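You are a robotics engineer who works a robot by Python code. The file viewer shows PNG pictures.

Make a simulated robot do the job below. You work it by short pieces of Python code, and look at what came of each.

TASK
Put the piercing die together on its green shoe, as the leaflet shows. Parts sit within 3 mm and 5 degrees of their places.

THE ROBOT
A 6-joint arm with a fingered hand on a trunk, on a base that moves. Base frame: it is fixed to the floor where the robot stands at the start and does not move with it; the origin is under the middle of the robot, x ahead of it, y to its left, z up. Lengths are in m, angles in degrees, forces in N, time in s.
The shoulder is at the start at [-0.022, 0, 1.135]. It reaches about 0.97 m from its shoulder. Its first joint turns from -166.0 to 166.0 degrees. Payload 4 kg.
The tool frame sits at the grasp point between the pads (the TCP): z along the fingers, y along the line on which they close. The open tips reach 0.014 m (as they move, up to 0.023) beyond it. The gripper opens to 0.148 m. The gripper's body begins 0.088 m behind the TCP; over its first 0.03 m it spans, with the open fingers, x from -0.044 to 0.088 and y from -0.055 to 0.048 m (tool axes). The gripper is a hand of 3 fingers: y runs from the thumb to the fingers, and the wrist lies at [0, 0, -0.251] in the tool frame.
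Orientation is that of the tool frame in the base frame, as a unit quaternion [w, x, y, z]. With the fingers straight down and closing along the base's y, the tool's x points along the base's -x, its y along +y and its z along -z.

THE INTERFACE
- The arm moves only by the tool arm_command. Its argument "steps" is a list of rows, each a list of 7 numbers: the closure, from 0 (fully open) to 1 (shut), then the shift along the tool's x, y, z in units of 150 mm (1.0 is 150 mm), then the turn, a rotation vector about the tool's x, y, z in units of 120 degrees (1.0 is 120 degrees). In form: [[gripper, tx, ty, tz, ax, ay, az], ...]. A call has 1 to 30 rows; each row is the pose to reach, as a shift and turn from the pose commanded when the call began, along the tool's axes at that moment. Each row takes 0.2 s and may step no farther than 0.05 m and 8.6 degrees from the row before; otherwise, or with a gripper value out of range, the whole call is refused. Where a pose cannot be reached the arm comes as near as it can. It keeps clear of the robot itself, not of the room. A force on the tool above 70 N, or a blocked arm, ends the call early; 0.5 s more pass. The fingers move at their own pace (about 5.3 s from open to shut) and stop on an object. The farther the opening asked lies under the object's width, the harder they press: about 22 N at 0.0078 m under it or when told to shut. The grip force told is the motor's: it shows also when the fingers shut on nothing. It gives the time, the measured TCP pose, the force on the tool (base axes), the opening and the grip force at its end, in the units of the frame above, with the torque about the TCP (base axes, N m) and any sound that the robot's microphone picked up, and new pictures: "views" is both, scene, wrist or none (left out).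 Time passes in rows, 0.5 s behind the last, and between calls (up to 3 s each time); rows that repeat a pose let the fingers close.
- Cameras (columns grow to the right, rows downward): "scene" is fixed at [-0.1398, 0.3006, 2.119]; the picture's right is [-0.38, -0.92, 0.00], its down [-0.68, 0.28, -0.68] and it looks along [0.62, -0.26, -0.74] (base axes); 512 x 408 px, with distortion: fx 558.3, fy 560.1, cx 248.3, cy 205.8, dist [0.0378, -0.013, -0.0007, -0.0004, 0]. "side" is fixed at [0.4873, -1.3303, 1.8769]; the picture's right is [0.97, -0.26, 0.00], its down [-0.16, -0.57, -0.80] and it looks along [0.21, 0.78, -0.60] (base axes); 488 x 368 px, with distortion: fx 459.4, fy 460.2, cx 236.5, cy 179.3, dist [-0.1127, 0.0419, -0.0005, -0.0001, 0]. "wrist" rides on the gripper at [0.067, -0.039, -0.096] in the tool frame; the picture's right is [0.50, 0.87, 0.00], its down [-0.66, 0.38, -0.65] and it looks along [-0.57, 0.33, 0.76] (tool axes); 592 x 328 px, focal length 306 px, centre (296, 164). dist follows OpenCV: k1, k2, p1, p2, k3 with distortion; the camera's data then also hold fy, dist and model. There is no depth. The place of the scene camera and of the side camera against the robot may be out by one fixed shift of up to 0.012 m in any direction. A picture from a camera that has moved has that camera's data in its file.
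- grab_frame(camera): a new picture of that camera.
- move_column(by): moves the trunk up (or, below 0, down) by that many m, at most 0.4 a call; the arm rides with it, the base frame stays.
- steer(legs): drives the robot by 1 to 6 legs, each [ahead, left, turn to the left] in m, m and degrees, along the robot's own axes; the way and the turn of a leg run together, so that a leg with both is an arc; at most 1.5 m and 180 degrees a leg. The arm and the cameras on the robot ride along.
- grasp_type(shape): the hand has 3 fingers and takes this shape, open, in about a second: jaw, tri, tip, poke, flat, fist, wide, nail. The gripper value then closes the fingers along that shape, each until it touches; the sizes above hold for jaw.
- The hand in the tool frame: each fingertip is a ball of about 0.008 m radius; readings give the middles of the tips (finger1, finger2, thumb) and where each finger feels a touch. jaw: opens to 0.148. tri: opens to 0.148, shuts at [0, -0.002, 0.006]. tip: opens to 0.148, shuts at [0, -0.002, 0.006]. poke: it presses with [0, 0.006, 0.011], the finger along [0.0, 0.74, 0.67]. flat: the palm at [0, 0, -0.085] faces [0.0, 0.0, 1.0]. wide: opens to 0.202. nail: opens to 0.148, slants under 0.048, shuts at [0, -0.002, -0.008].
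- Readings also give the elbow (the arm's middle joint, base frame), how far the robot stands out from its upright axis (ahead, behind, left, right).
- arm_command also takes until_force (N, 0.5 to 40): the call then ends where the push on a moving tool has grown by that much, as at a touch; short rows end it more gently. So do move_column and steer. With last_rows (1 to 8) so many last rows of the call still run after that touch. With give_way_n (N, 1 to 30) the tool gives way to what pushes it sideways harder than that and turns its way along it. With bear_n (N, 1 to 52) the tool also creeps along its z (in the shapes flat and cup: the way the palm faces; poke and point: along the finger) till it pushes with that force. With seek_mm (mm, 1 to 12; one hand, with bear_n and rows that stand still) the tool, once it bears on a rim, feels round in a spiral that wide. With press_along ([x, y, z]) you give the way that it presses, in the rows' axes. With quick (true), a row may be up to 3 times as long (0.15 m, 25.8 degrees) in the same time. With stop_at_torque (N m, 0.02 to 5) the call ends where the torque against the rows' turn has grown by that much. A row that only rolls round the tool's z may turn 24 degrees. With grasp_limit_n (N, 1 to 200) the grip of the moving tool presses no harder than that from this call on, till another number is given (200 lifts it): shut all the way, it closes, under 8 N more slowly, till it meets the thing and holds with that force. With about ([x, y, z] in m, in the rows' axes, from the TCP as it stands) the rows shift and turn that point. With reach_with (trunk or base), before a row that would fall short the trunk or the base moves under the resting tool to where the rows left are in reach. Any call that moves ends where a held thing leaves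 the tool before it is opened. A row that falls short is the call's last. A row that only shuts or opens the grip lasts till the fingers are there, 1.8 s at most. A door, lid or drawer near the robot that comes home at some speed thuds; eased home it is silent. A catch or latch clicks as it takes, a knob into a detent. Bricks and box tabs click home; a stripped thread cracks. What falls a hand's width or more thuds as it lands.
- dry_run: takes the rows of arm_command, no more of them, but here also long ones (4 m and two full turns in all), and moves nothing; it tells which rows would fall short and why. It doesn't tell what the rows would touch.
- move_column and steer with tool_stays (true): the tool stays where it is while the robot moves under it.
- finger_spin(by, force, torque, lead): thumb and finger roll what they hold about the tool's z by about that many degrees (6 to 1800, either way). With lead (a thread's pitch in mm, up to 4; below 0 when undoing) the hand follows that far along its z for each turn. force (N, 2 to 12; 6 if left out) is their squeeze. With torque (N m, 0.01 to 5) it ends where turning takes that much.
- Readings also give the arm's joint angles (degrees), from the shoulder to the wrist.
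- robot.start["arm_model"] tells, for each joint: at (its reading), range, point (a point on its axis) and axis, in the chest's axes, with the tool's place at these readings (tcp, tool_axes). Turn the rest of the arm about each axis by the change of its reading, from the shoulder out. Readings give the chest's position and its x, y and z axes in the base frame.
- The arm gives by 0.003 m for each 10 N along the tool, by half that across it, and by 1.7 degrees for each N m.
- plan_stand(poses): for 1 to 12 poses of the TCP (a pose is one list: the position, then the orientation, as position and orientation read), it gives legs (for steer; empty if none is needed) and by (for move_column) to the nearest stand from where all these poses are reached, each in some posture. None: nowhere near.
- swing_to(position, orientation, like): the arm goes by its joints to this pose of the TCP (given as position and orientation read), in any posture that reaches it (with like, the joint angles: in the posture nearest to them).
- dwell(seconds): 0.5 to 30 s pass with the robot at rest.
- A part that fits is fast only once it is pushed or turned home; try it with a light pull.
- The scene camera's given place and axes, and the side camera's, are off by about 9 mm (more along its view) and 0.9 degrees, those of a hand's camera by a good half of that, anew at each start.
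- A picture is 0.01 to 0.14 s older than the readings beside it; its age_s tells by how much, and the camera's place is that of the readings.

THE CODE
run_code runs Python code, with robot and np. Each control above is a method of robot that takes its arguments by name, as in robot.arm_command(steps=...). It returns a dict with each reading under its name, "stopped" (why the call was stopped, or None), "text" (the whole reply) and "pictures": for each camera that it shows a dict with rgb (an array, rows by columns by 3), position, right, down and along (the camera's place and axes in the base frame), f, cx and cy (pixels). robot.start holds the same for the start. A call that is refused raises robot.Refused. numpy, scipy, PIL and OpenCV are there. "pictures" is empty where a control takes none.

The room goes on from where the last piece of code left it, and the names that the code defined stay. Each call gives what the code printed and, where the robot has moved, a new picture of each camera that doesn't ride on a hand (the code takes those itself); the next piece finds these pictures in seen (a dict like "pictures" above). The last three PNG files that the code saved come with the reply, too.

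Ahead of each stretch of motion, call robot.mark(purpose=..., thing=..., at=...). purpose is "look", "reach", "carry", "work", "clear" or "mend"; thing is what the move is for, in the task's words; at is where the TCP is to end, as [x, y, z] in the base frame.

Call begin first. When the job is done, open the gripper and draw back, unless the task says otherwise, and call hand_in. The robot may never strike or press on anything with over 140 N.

Request:
begin()

```text
The code runs in /workdir/runs/start0.
time_s: 0.0
position: [0.2916, -0.1867, 1.1331]
orientation: [0.0, 0.0, 1.0, 0.0]
wrist_force: [0.5, -0.3, 0.8]
ft_torque: [0.03, -0.01, -0.02]
finger_gap: 0.1479
grasp_force: 0.1
shape: jaw
fingertips: [[0.0706, 0.0413, 0.0064], [-0.0714, 0.0402, 0.0056], [0.0003, -0.082, 0.0059]]
joint angles: [33.6, -5.8, 0.0, 117.1, 4.4, 62.9, -125.4]
elbow: [0.0253, -0.0007, 1.5097]
trunk travel left (down, up): [-0.283, 0.034]
robot x, y, heading: [-0.0033, -0.0028, -0.1]
stands out: [0.374, 0.271, 0.352, 0.277]
chest position: [-0.0513, 0.0001, 1.1375]
chest axes: [[0.9924, 0.0, -0.1228], [0.0, 1.0, 0.0], [0.1228, 0.0, 0.9924]]
at 0 s; pictures: scene, side
```

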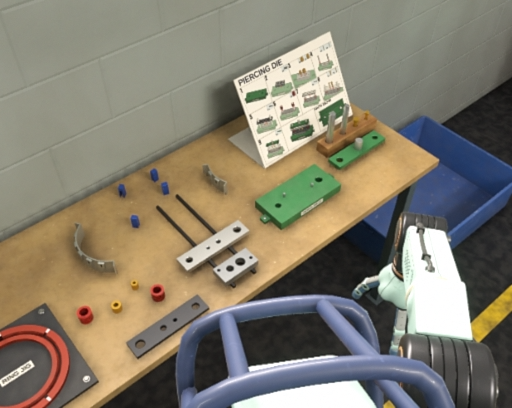

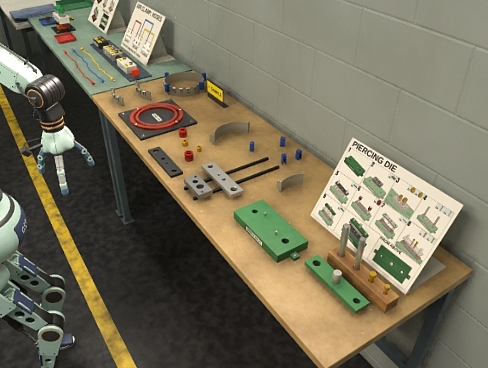

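```python
import numpy as np, cv2
from PIL import Image
st=robot.start
print(st.keys())
print(st['text'])
print(st['arm_model'])
for k,v in st['pictures'].items():
    print(k,{a:b for a,b in v.items() if a!='rgb'})
def sv(img,name,s=3,box=None):
    im=Image.fromarray(np.asarray(img).astype(np.uint8))
    if box: im=im.crop(box)
    im=im.resize((int(im.width*s),int(im.height*s)),Image.LANCZOS); im.save(name)
sv(st['pictures']['scene']['rgb'],'a.png',3)
sv(st['pictures']['side']['rgb'],'b.png',3)
w=robot.grab_frame(camera='wrist')
print(w.keys())
sv(w['pictures']['wrist']['rgb'],'c.png',2)
```

```text
dict_keys(['stopped', 'text', 'time_s', 'position', 'orientation', 'wrist_force', 'ft_torque', 'finger_gap', 'grasp_force', 'shape', 'fingertips', 'joint angles', 'elbow', 'trunk travel left (down, up)', 'robot x, y, heading', 'stands out', 'chest position', 'chest axes', 'pictures', 'arm_model'])
time_s: 0.0
position: [0.2916, -0.1867, 1.1331]
orientation: [0.0, 0.0, 1.0, 0.0]
wrist_force: [0.5, -0.3, 0.8]
ft_torque: [0.03, -0.01, -0.02]
finger_gap: 0.1479
grasp_force: 0.1
shape: jaw
fingertips: [[0.0706, 0.0413, 0.0064], [-0.0714, 0.0402, 0.0056], [0.0003, -0.082, 0.0059]]
joint angles: [33.6, -5.8, 0.0, 117.1, 4.4, 62.9, -125.4]
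elbow: [0.0253, -0.0007, 1.5097]
trunk travel left (down, up): [-0.283, 0.034]
robot x, y, heading: [-0.0033, -0.0028, -0.1]
stands out: [0.374, 0.271, 0.352, 0.277]
chest position: [-0.0513, 0.0001, 1.1375]
chest axes: [[0.9924, 0.0, -0.1228], [0.0, 1.0, 0.0], [0.1228, 0.0, 0.9924]]
{'at': [33.57, -5.79, 0.0, 117.11, 4.36, 62.85, -125.36], 'range': [[-164.0, 164.0], [-84.0, 118.0], [0.0, 0.0], [2.0, 147.0], [-164.0, 164.0], [-115.0, 115.0], [-172.0, 172.0]], 'point': [[0.03, 0.0, -0.1675], [0.03, 0.0, 0.0], [0.0206, 0.0063, 0.1117], [0.0301, 0.0, 0.3763], [0.1274, -0.0647, 0.3715], [0.3098, -0.1857, 0.2861], [0.3184, -0.1857, 0.2166]], 'axis': [[0.0, 0.0, -1.0], [0.553, 0.8332, 0.0], [0.0, 0.0, 0.0], [0.553, 0.8332, 0.0], [0.7762, -0.5152, -0.3635], [0.5745, 0.8155, 0.0709], [0.1229, -0.0003, -0.9924]], 'slides': [False, False, False, False, False, False, False], 'tcp': [0.3406, -0.1858, 0.0373], 'tool_axes': [[-0.9924, 0.0001, -0.1229], [0.0002, 1.0, -0.0003], [0.1229, -0.0003, -0.9924]]}
scene {'position': array([-0.1398,  0.3006,  2.119 ]), 'right': array([-0.3808, -0.9247,  0.    ]), 'down': array([-0.6818,  0.2808, -0.6755]), 'along': array([ 0.6246, -0.2572, -0.7374]), 'f': 558.3, 'cx': 248.3, 'cy': 205.8, 'fy': 560.1, 'dist': array([ 0.0378, -0.013 , -0.0007, -0.0004,  0.    ]), 'model': 'radial', 'age_s': 0.066}
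wrist {'position': array([ 0.2232, -0.2236,  1.23  ]), 'right': array([-0.4995,  0.8663, -0.0015]), 'down': array([0.6541, 0.3783, 0.6551]), 'along': array([ 0.568 ,  0.3262, -0.7556]), 'f': 305.9, 'cx': 296.0, 'cy': 164.0, 'age_s': 0.036}
side {'position': array([ 0.4873, -1.3303,  1.8769]), 'right': array([ 0.9653, -0.2613,  0.    ]), 'down': array([-0.1556, -0.5747, -0.8034]), 'along': array([ 0.2099,  0.7755, -0.5954]), 'f': 459.4, 'cx': 236.5, 'cy': 179.3, 'fy': 460.2, 'dist': array([-1.127e-01,  4.190e-02, -5.000e-04, -1.000e-04,  0.000e+00]), 'model': 'radial', 'age_s': 0.08}
dict_keys(['stopped', 'text', 'taken', 'pictures'])
at 0 s; pictures: a.png, b.png, c.png
```

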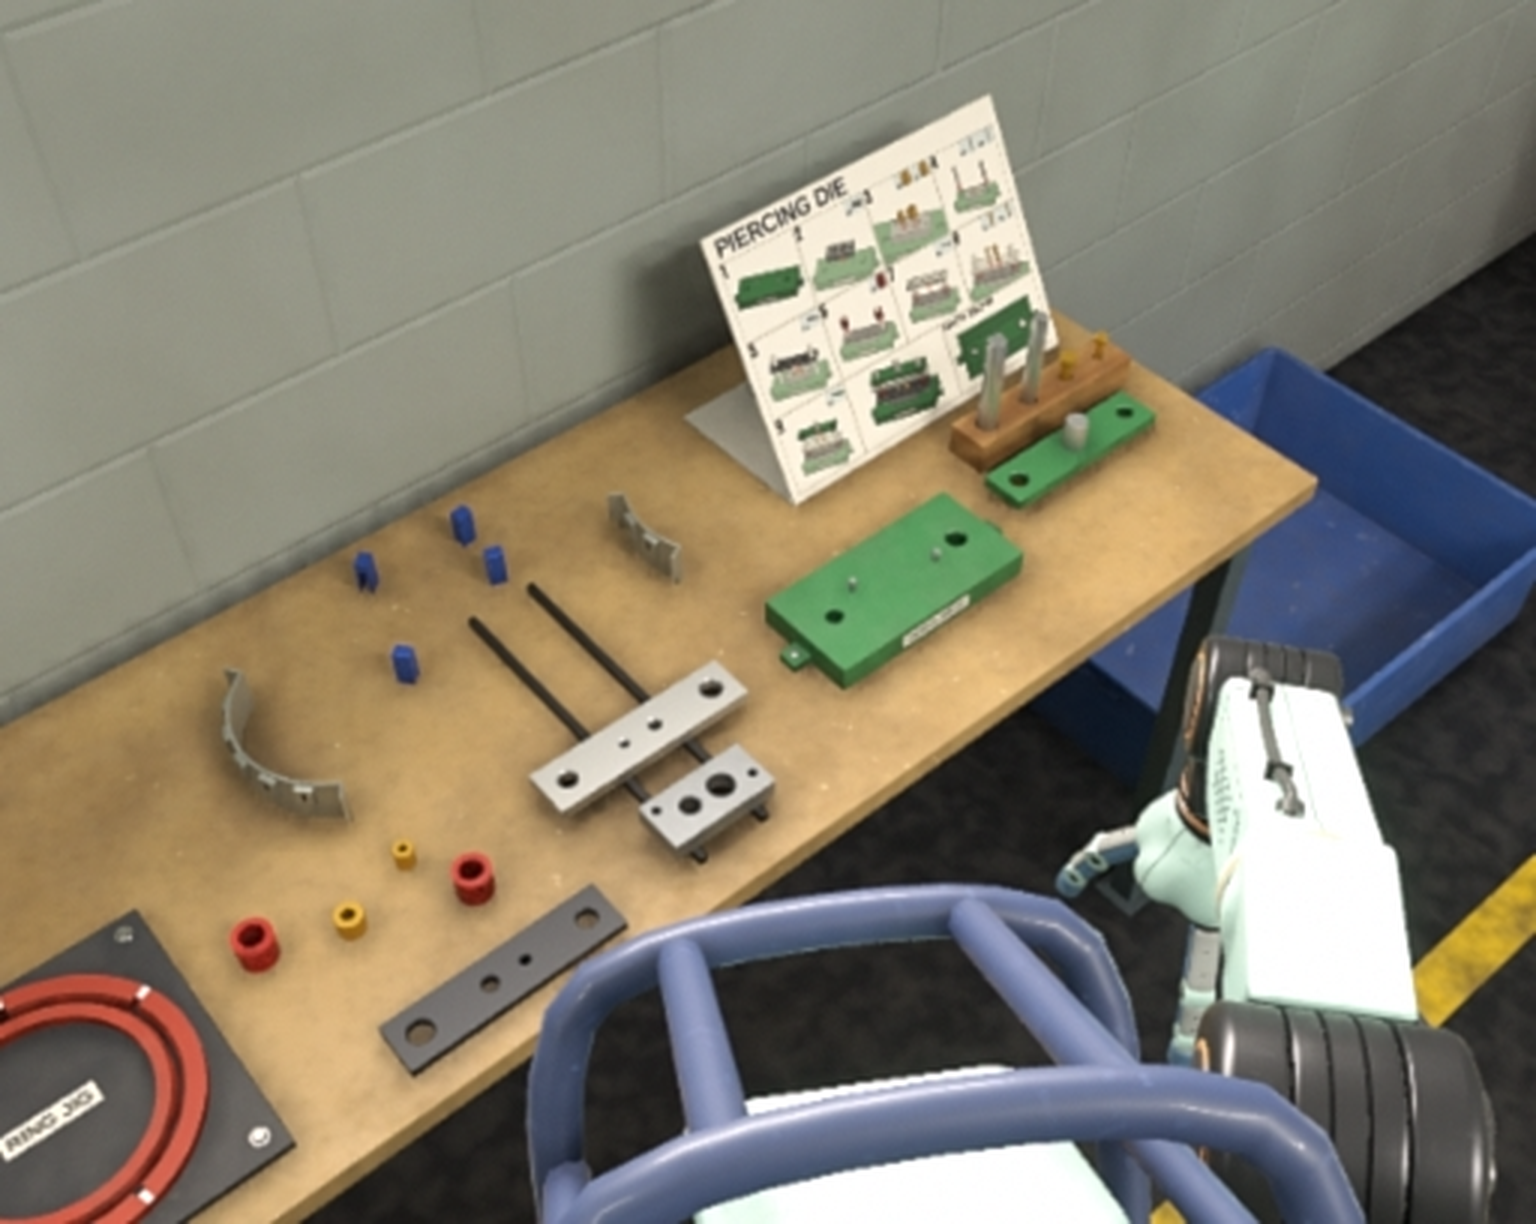

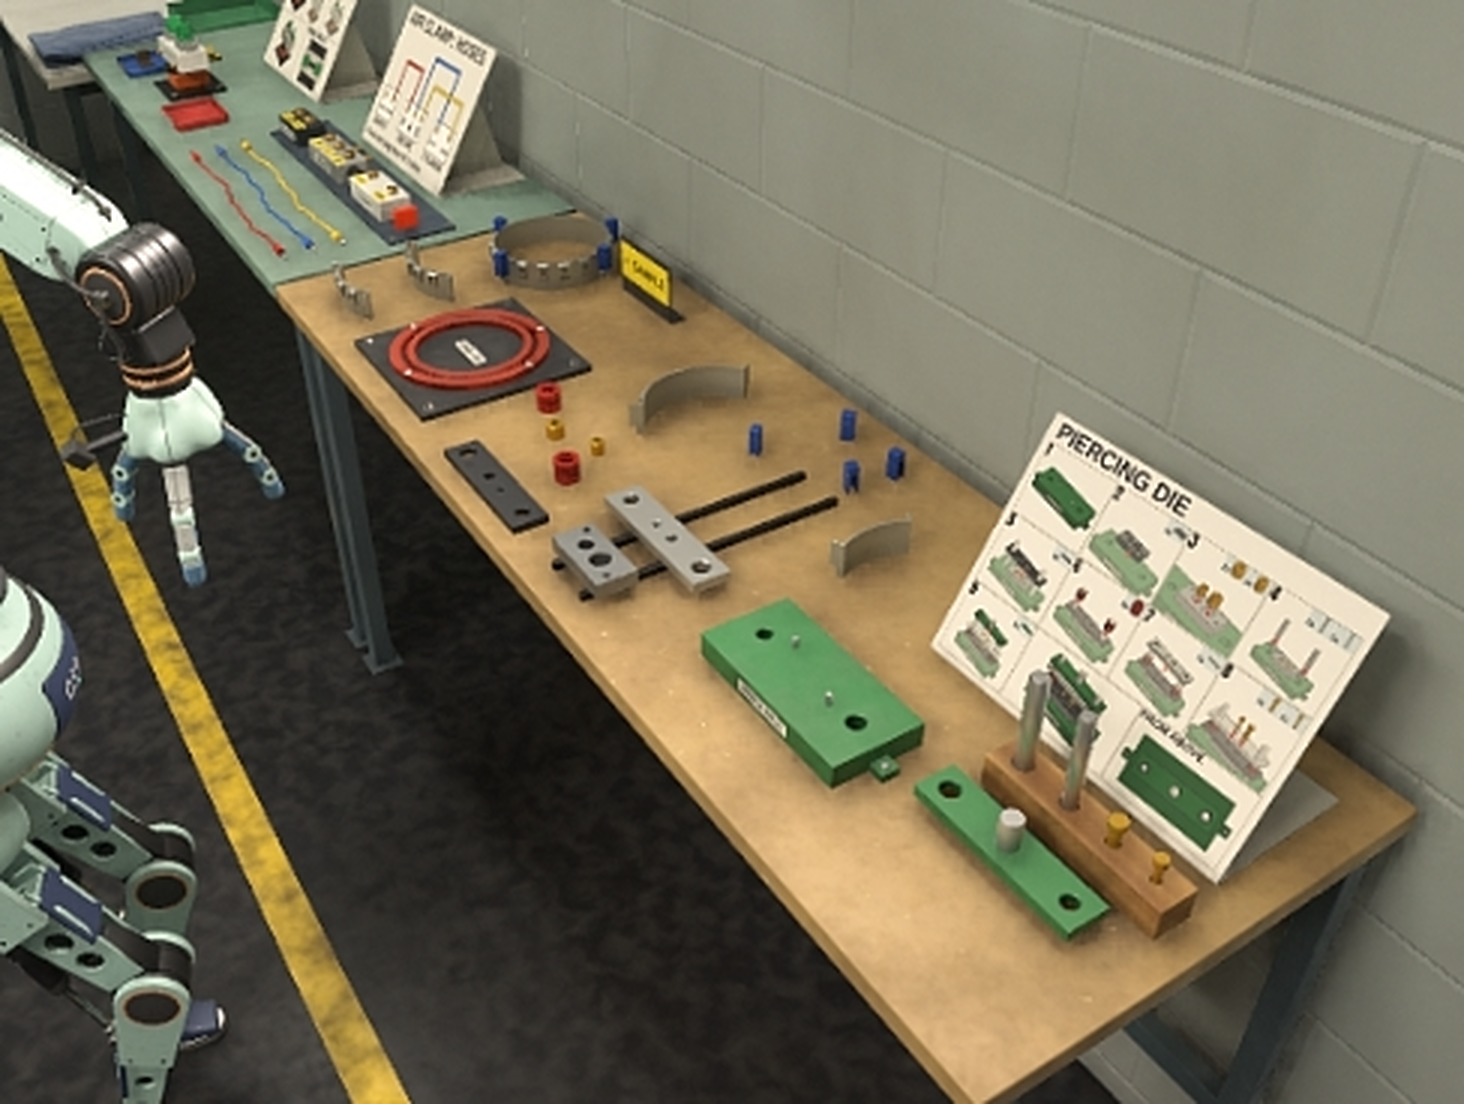

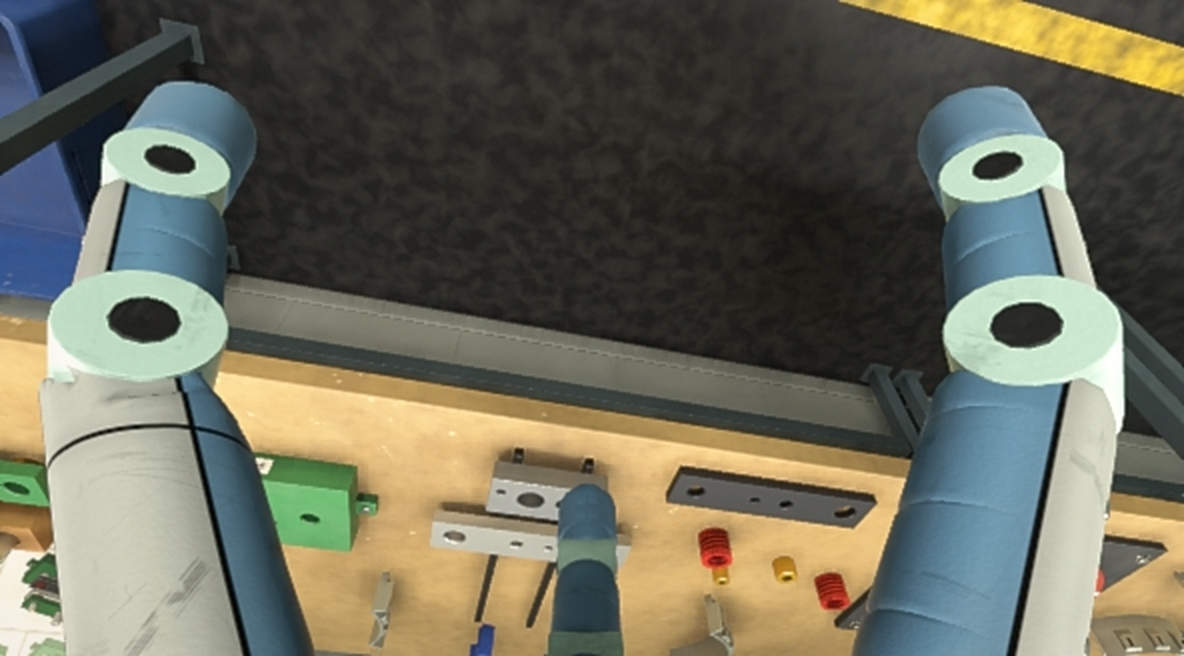

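```python
def grab(cam,n=1):
    acc=None
    for i in range(n):
        p=robot.grab_frame(camera=cam)['pictures'][cam]
        acc=p['rgb'].astype(float) if acc is None else acc+p['rgb']
    p=dict(p); p['rgb']=np.clip(acc/n+.5,0,255).astype(np.uint8); return p
S0=grab('scene',8); D0=grab('side',8); W0=grab('wrist',8)
print(np.abs(S0['rgb'].astype(int)-st['pictures']['scene']['rgb']).mean())
sv(S0['rgb'],'a.png',9,(225,25,385,175))
sv(D0['rgb'],'b.png',8,(300,130,475,320))
```

```text
0.6132333792892157
at 0 s; pictures: a.png, b.png
```

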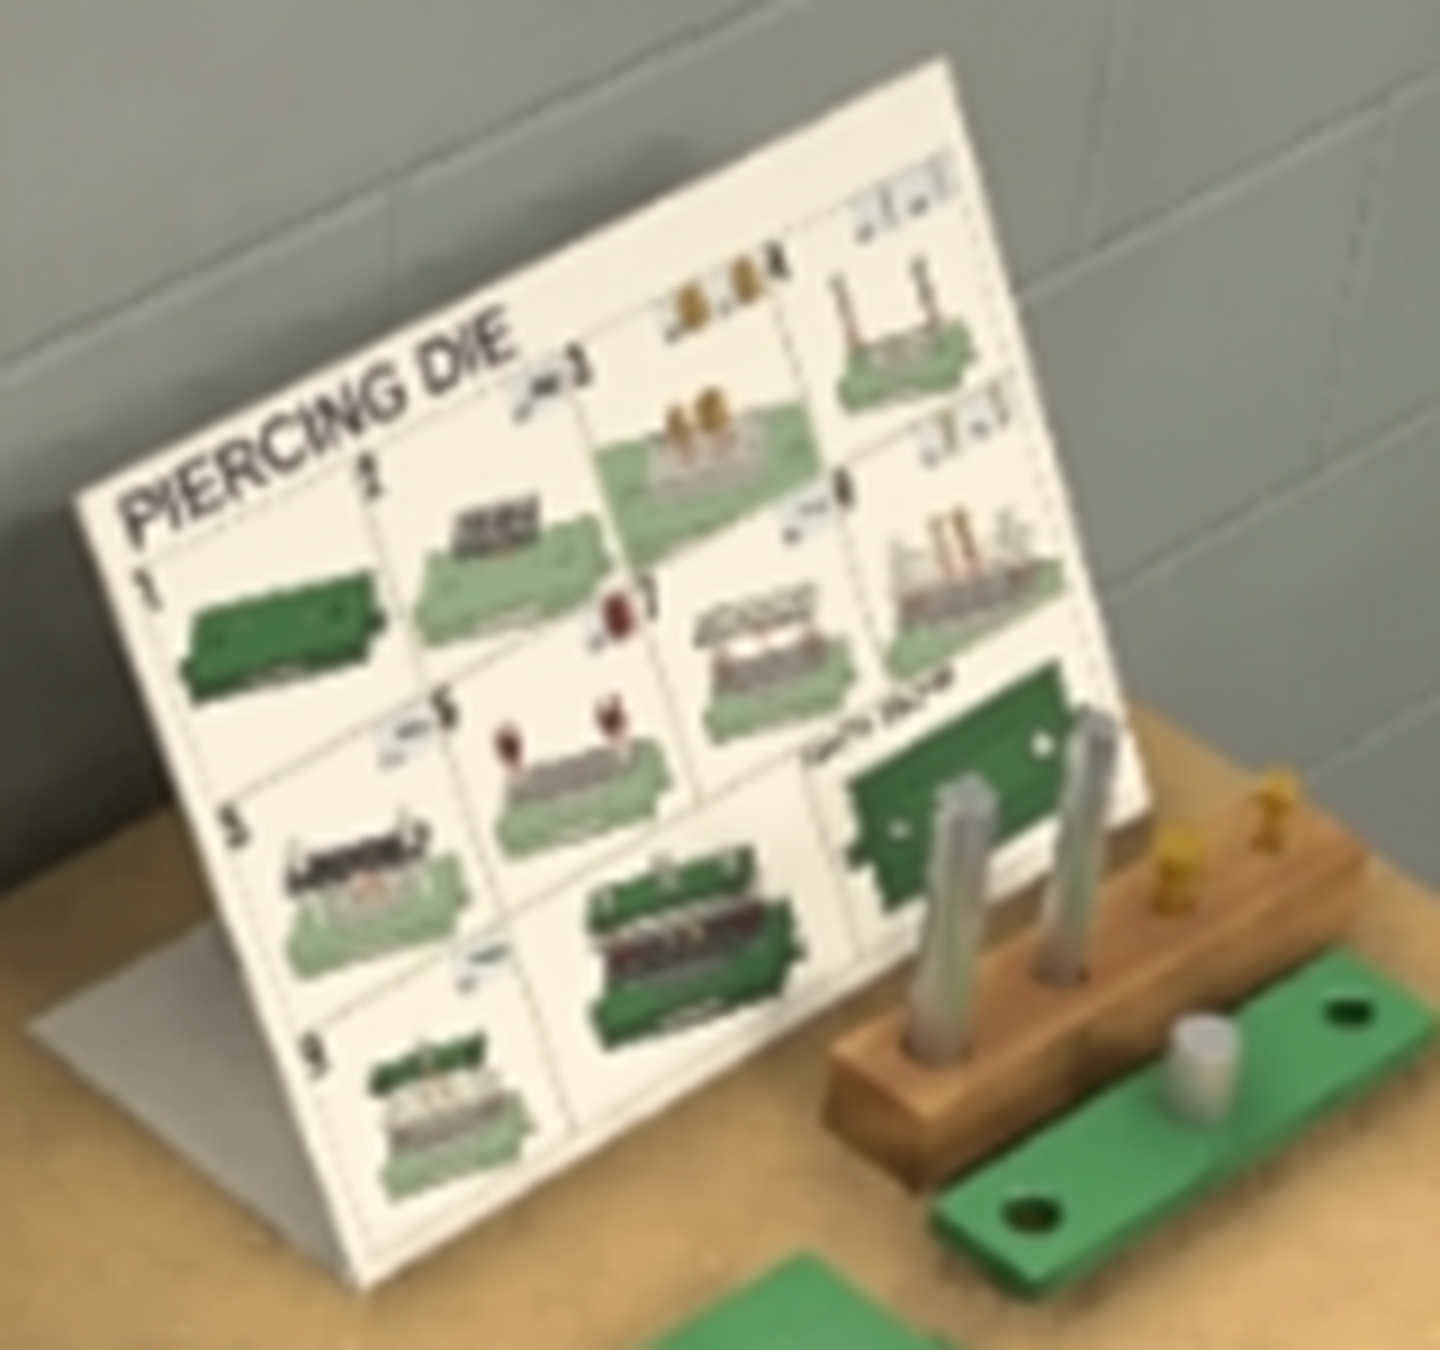

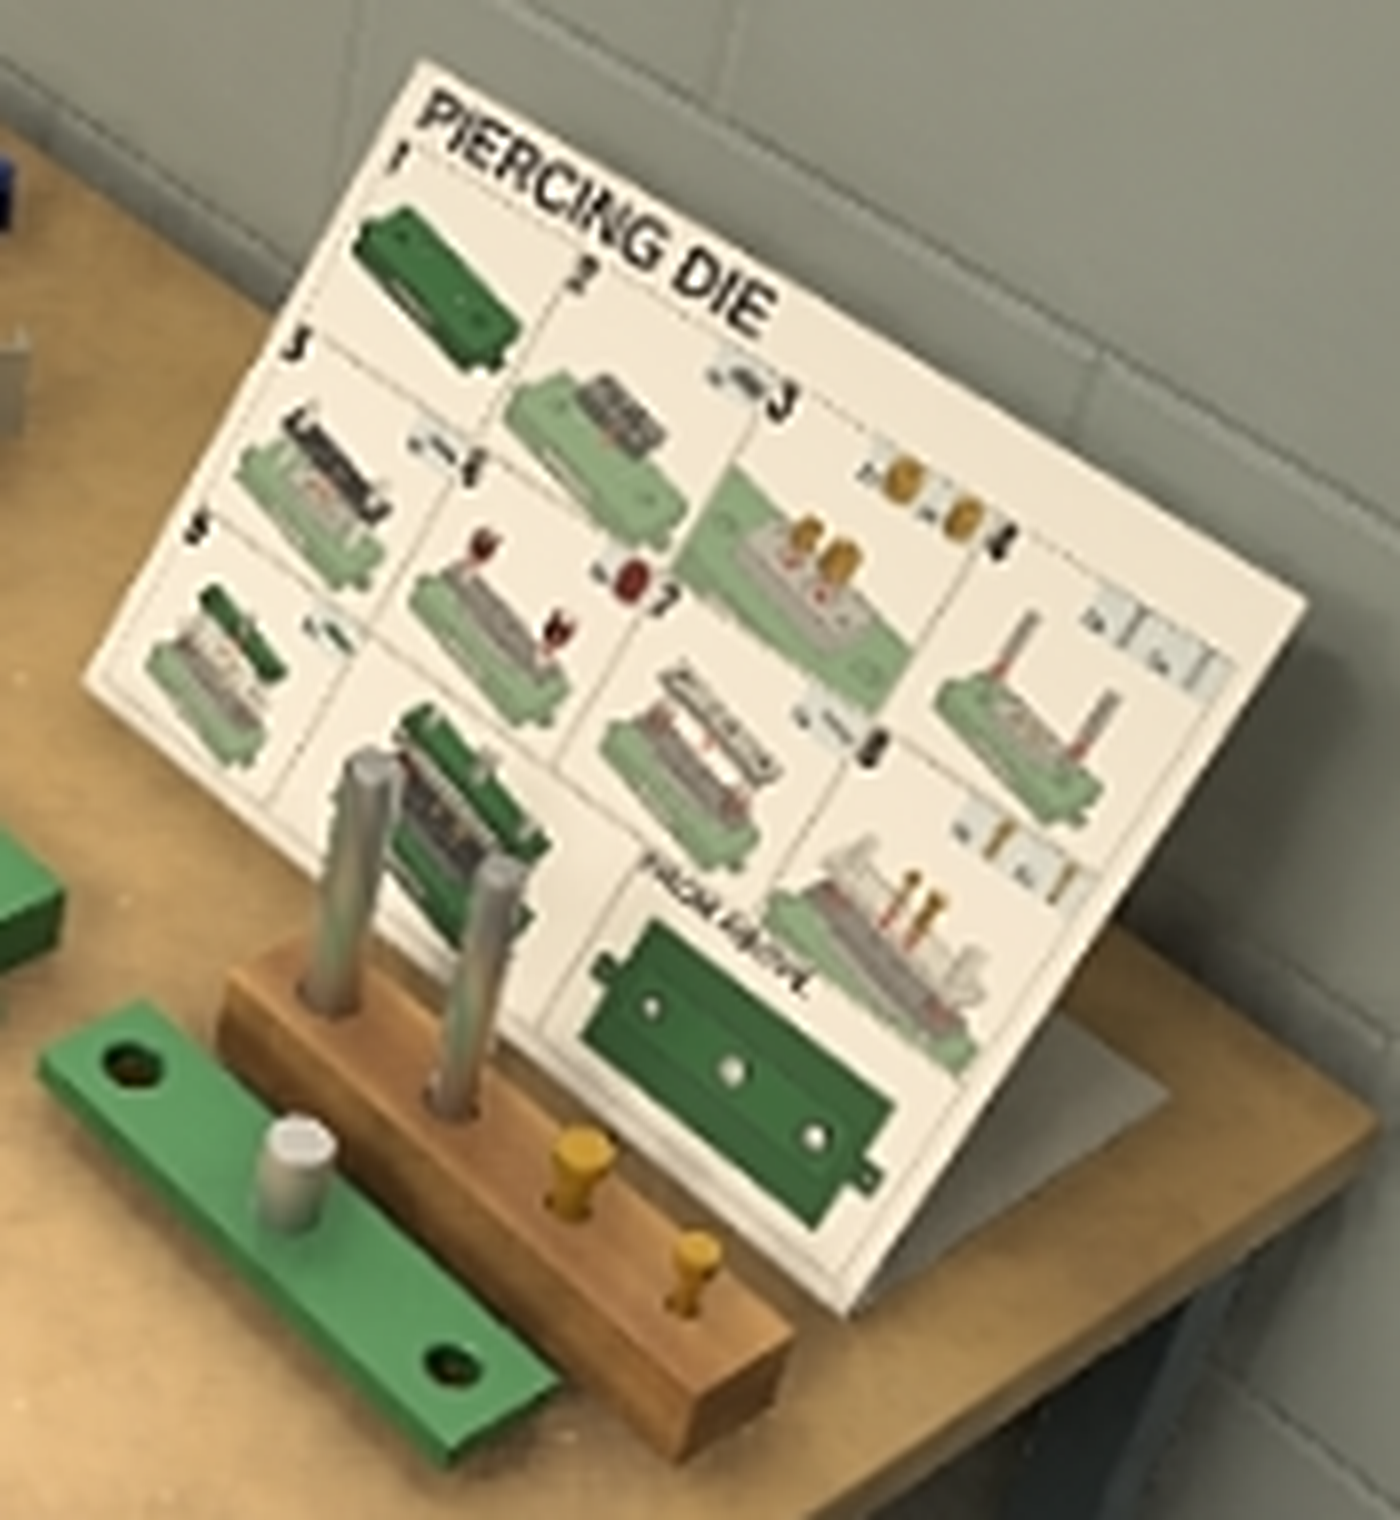

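```python
from PIL import ImageDraw
def zoom(p,name,box,s,pts=None,grid=10):
    im=Image.fromarray(p['rgb'] if isinstance(p,dict) else p).crop(box)
    im=im.resize((im.width*s,im.height*s),Image.BICUBIC)
    d=ImageDraw.Draw(im)
    if grid:
        for x in range((box[0]//grid+1)*grid,box[2],grid):
            X=(x-box[0]+.5)*s; d.line([(X,0),(X,8)],fill=(255,255,0)); d.text((X-8,9),str(x),fill=(255,255,0))
            for y in range((box[1]//grid+1)*grid,box[3],grid):
                Y=(y-box[1]+.5)*s; d.point([(X,Y),(X+1,Y),(X-1,Y),(X,Y+1),(X,Y-1)],fill=(0,255,255))
        for y in range((box[1]//grid+1)*grid,box[3],grid):
            Y=(y-box[1]+.5)*s; d.line([(0,Y),(8,Y)],fill=(255,255,0)); d.text((9,Y-5),str(y),fill=(255,255,0))
    if pts is not None:
        for (x,y) in pts:
            X=(x-box[0]+.5)*s;Y=(y-box[1]+.5)*s
            d.ellipse([X-1,Y-1,X+1,Y+1],fill=(255,0,255))
    im.save(name)
zoom(S0,'a.png',(65,205,275,370),7)
zoom(S0,'b.png',(245,95,395,240),9)
zoom(D0,'c.png',(140,115,320,270),8)
```

```text
at 0 s; pictures: a.png, b.png, c.png
```

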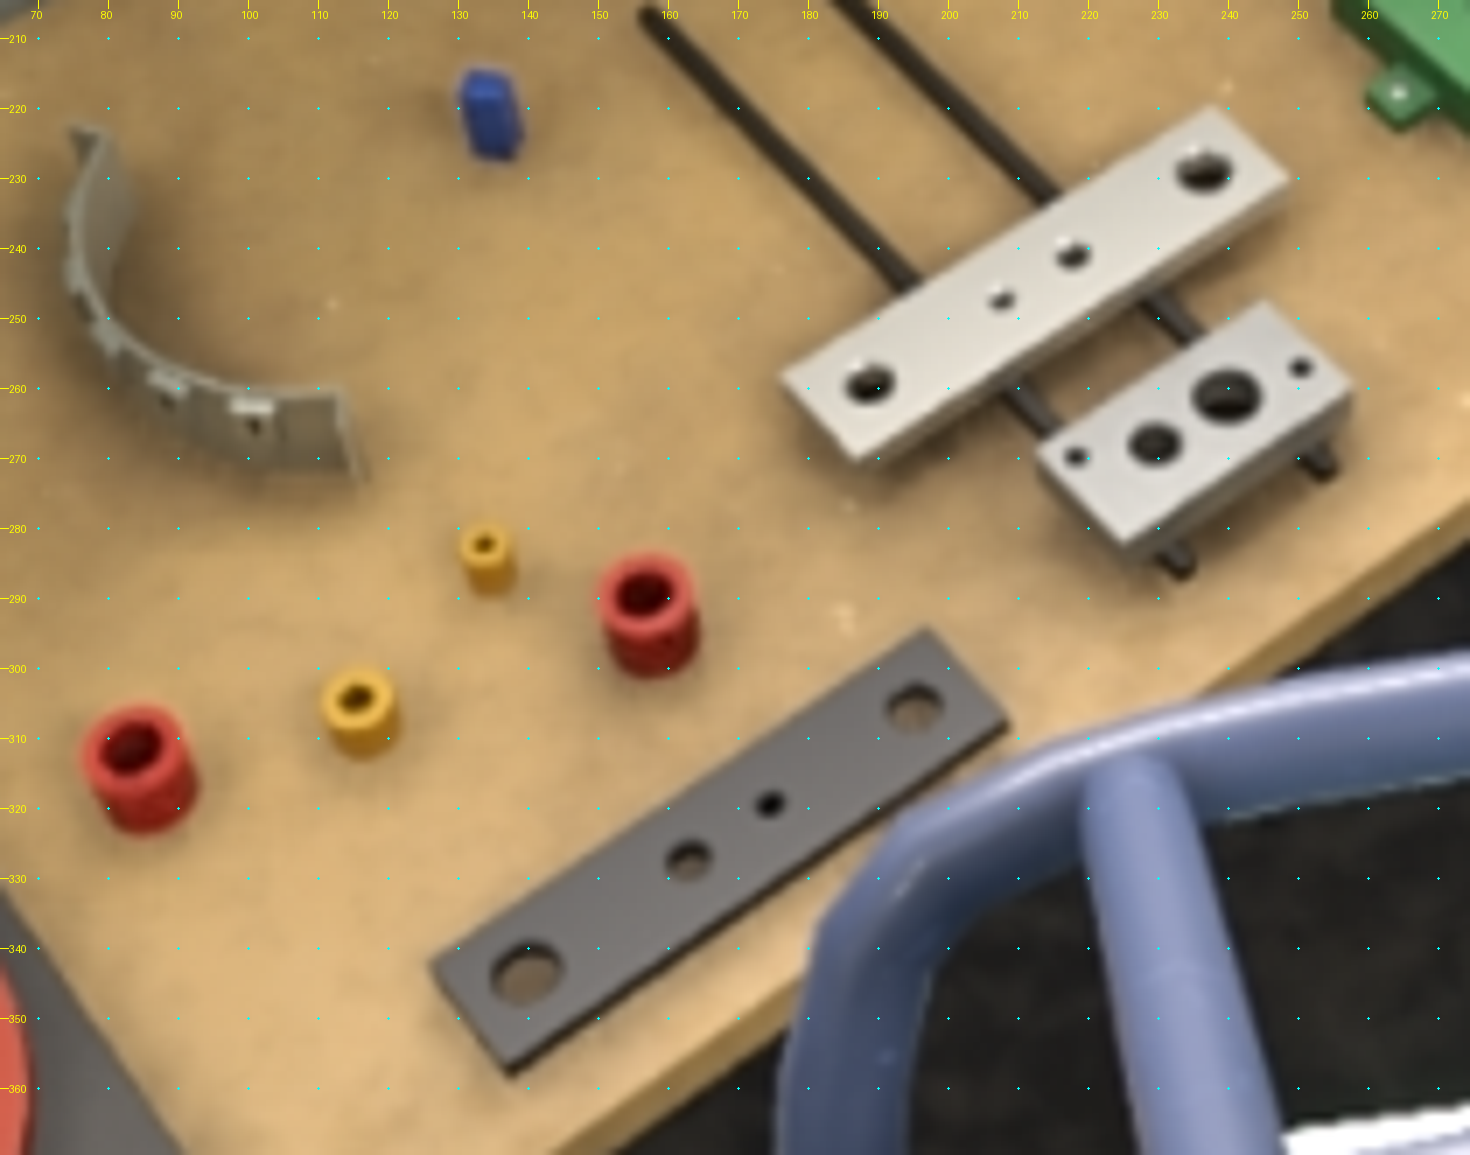

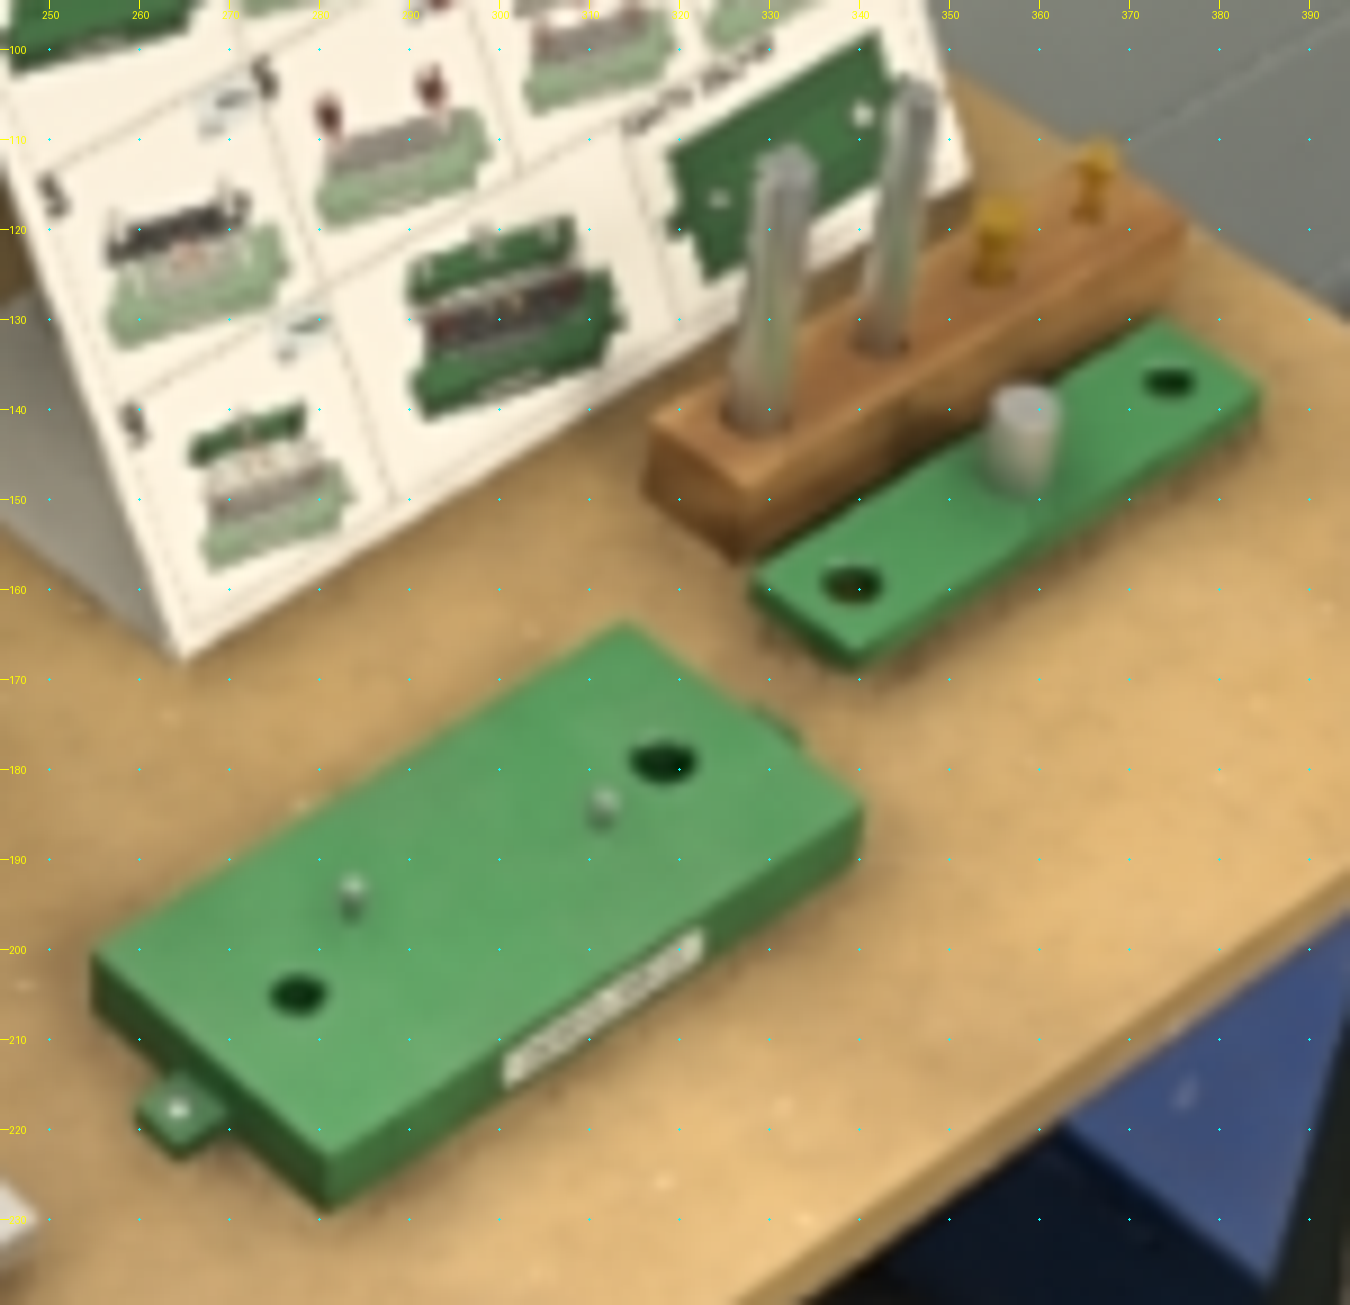

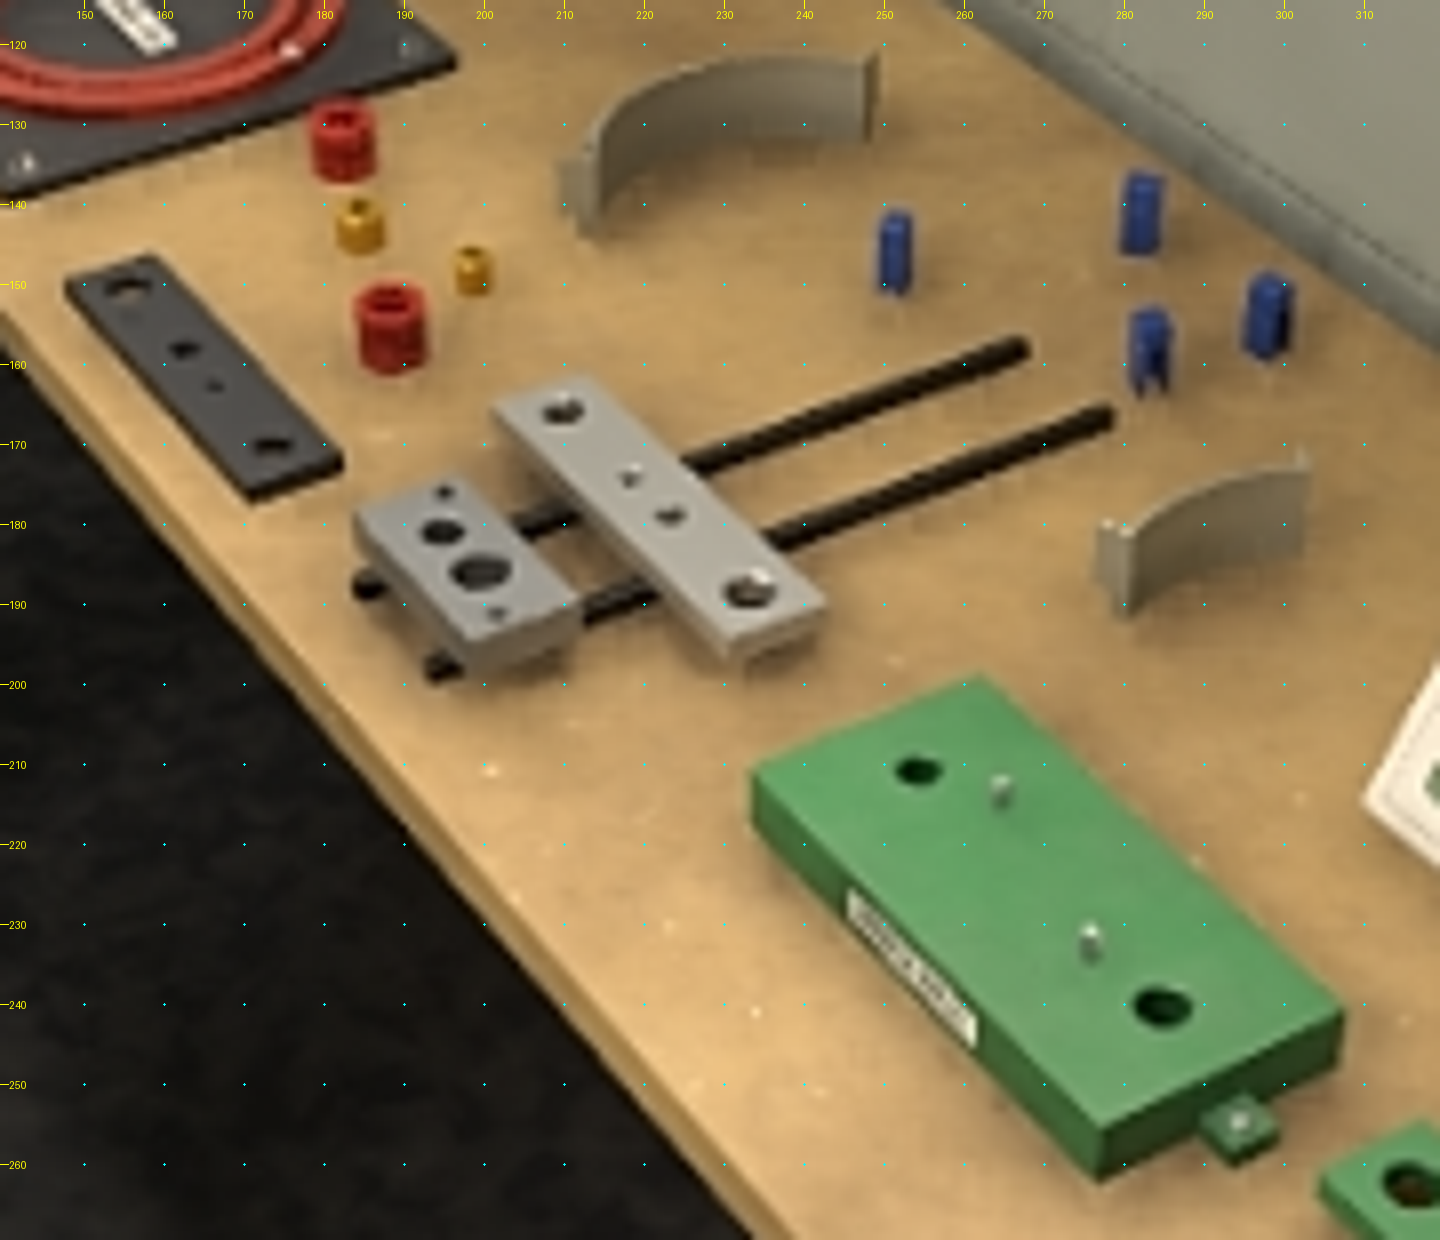

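```python
zoom(D0,'a.png',(295,190,480,368),7)
zoom(W0,'b.png',(115,200,295,328),8)
zoom(W0,'c.png',(280,200,460,328),8)
```

```text
at 0 s; pictures: a.png, b.png, c.png
```

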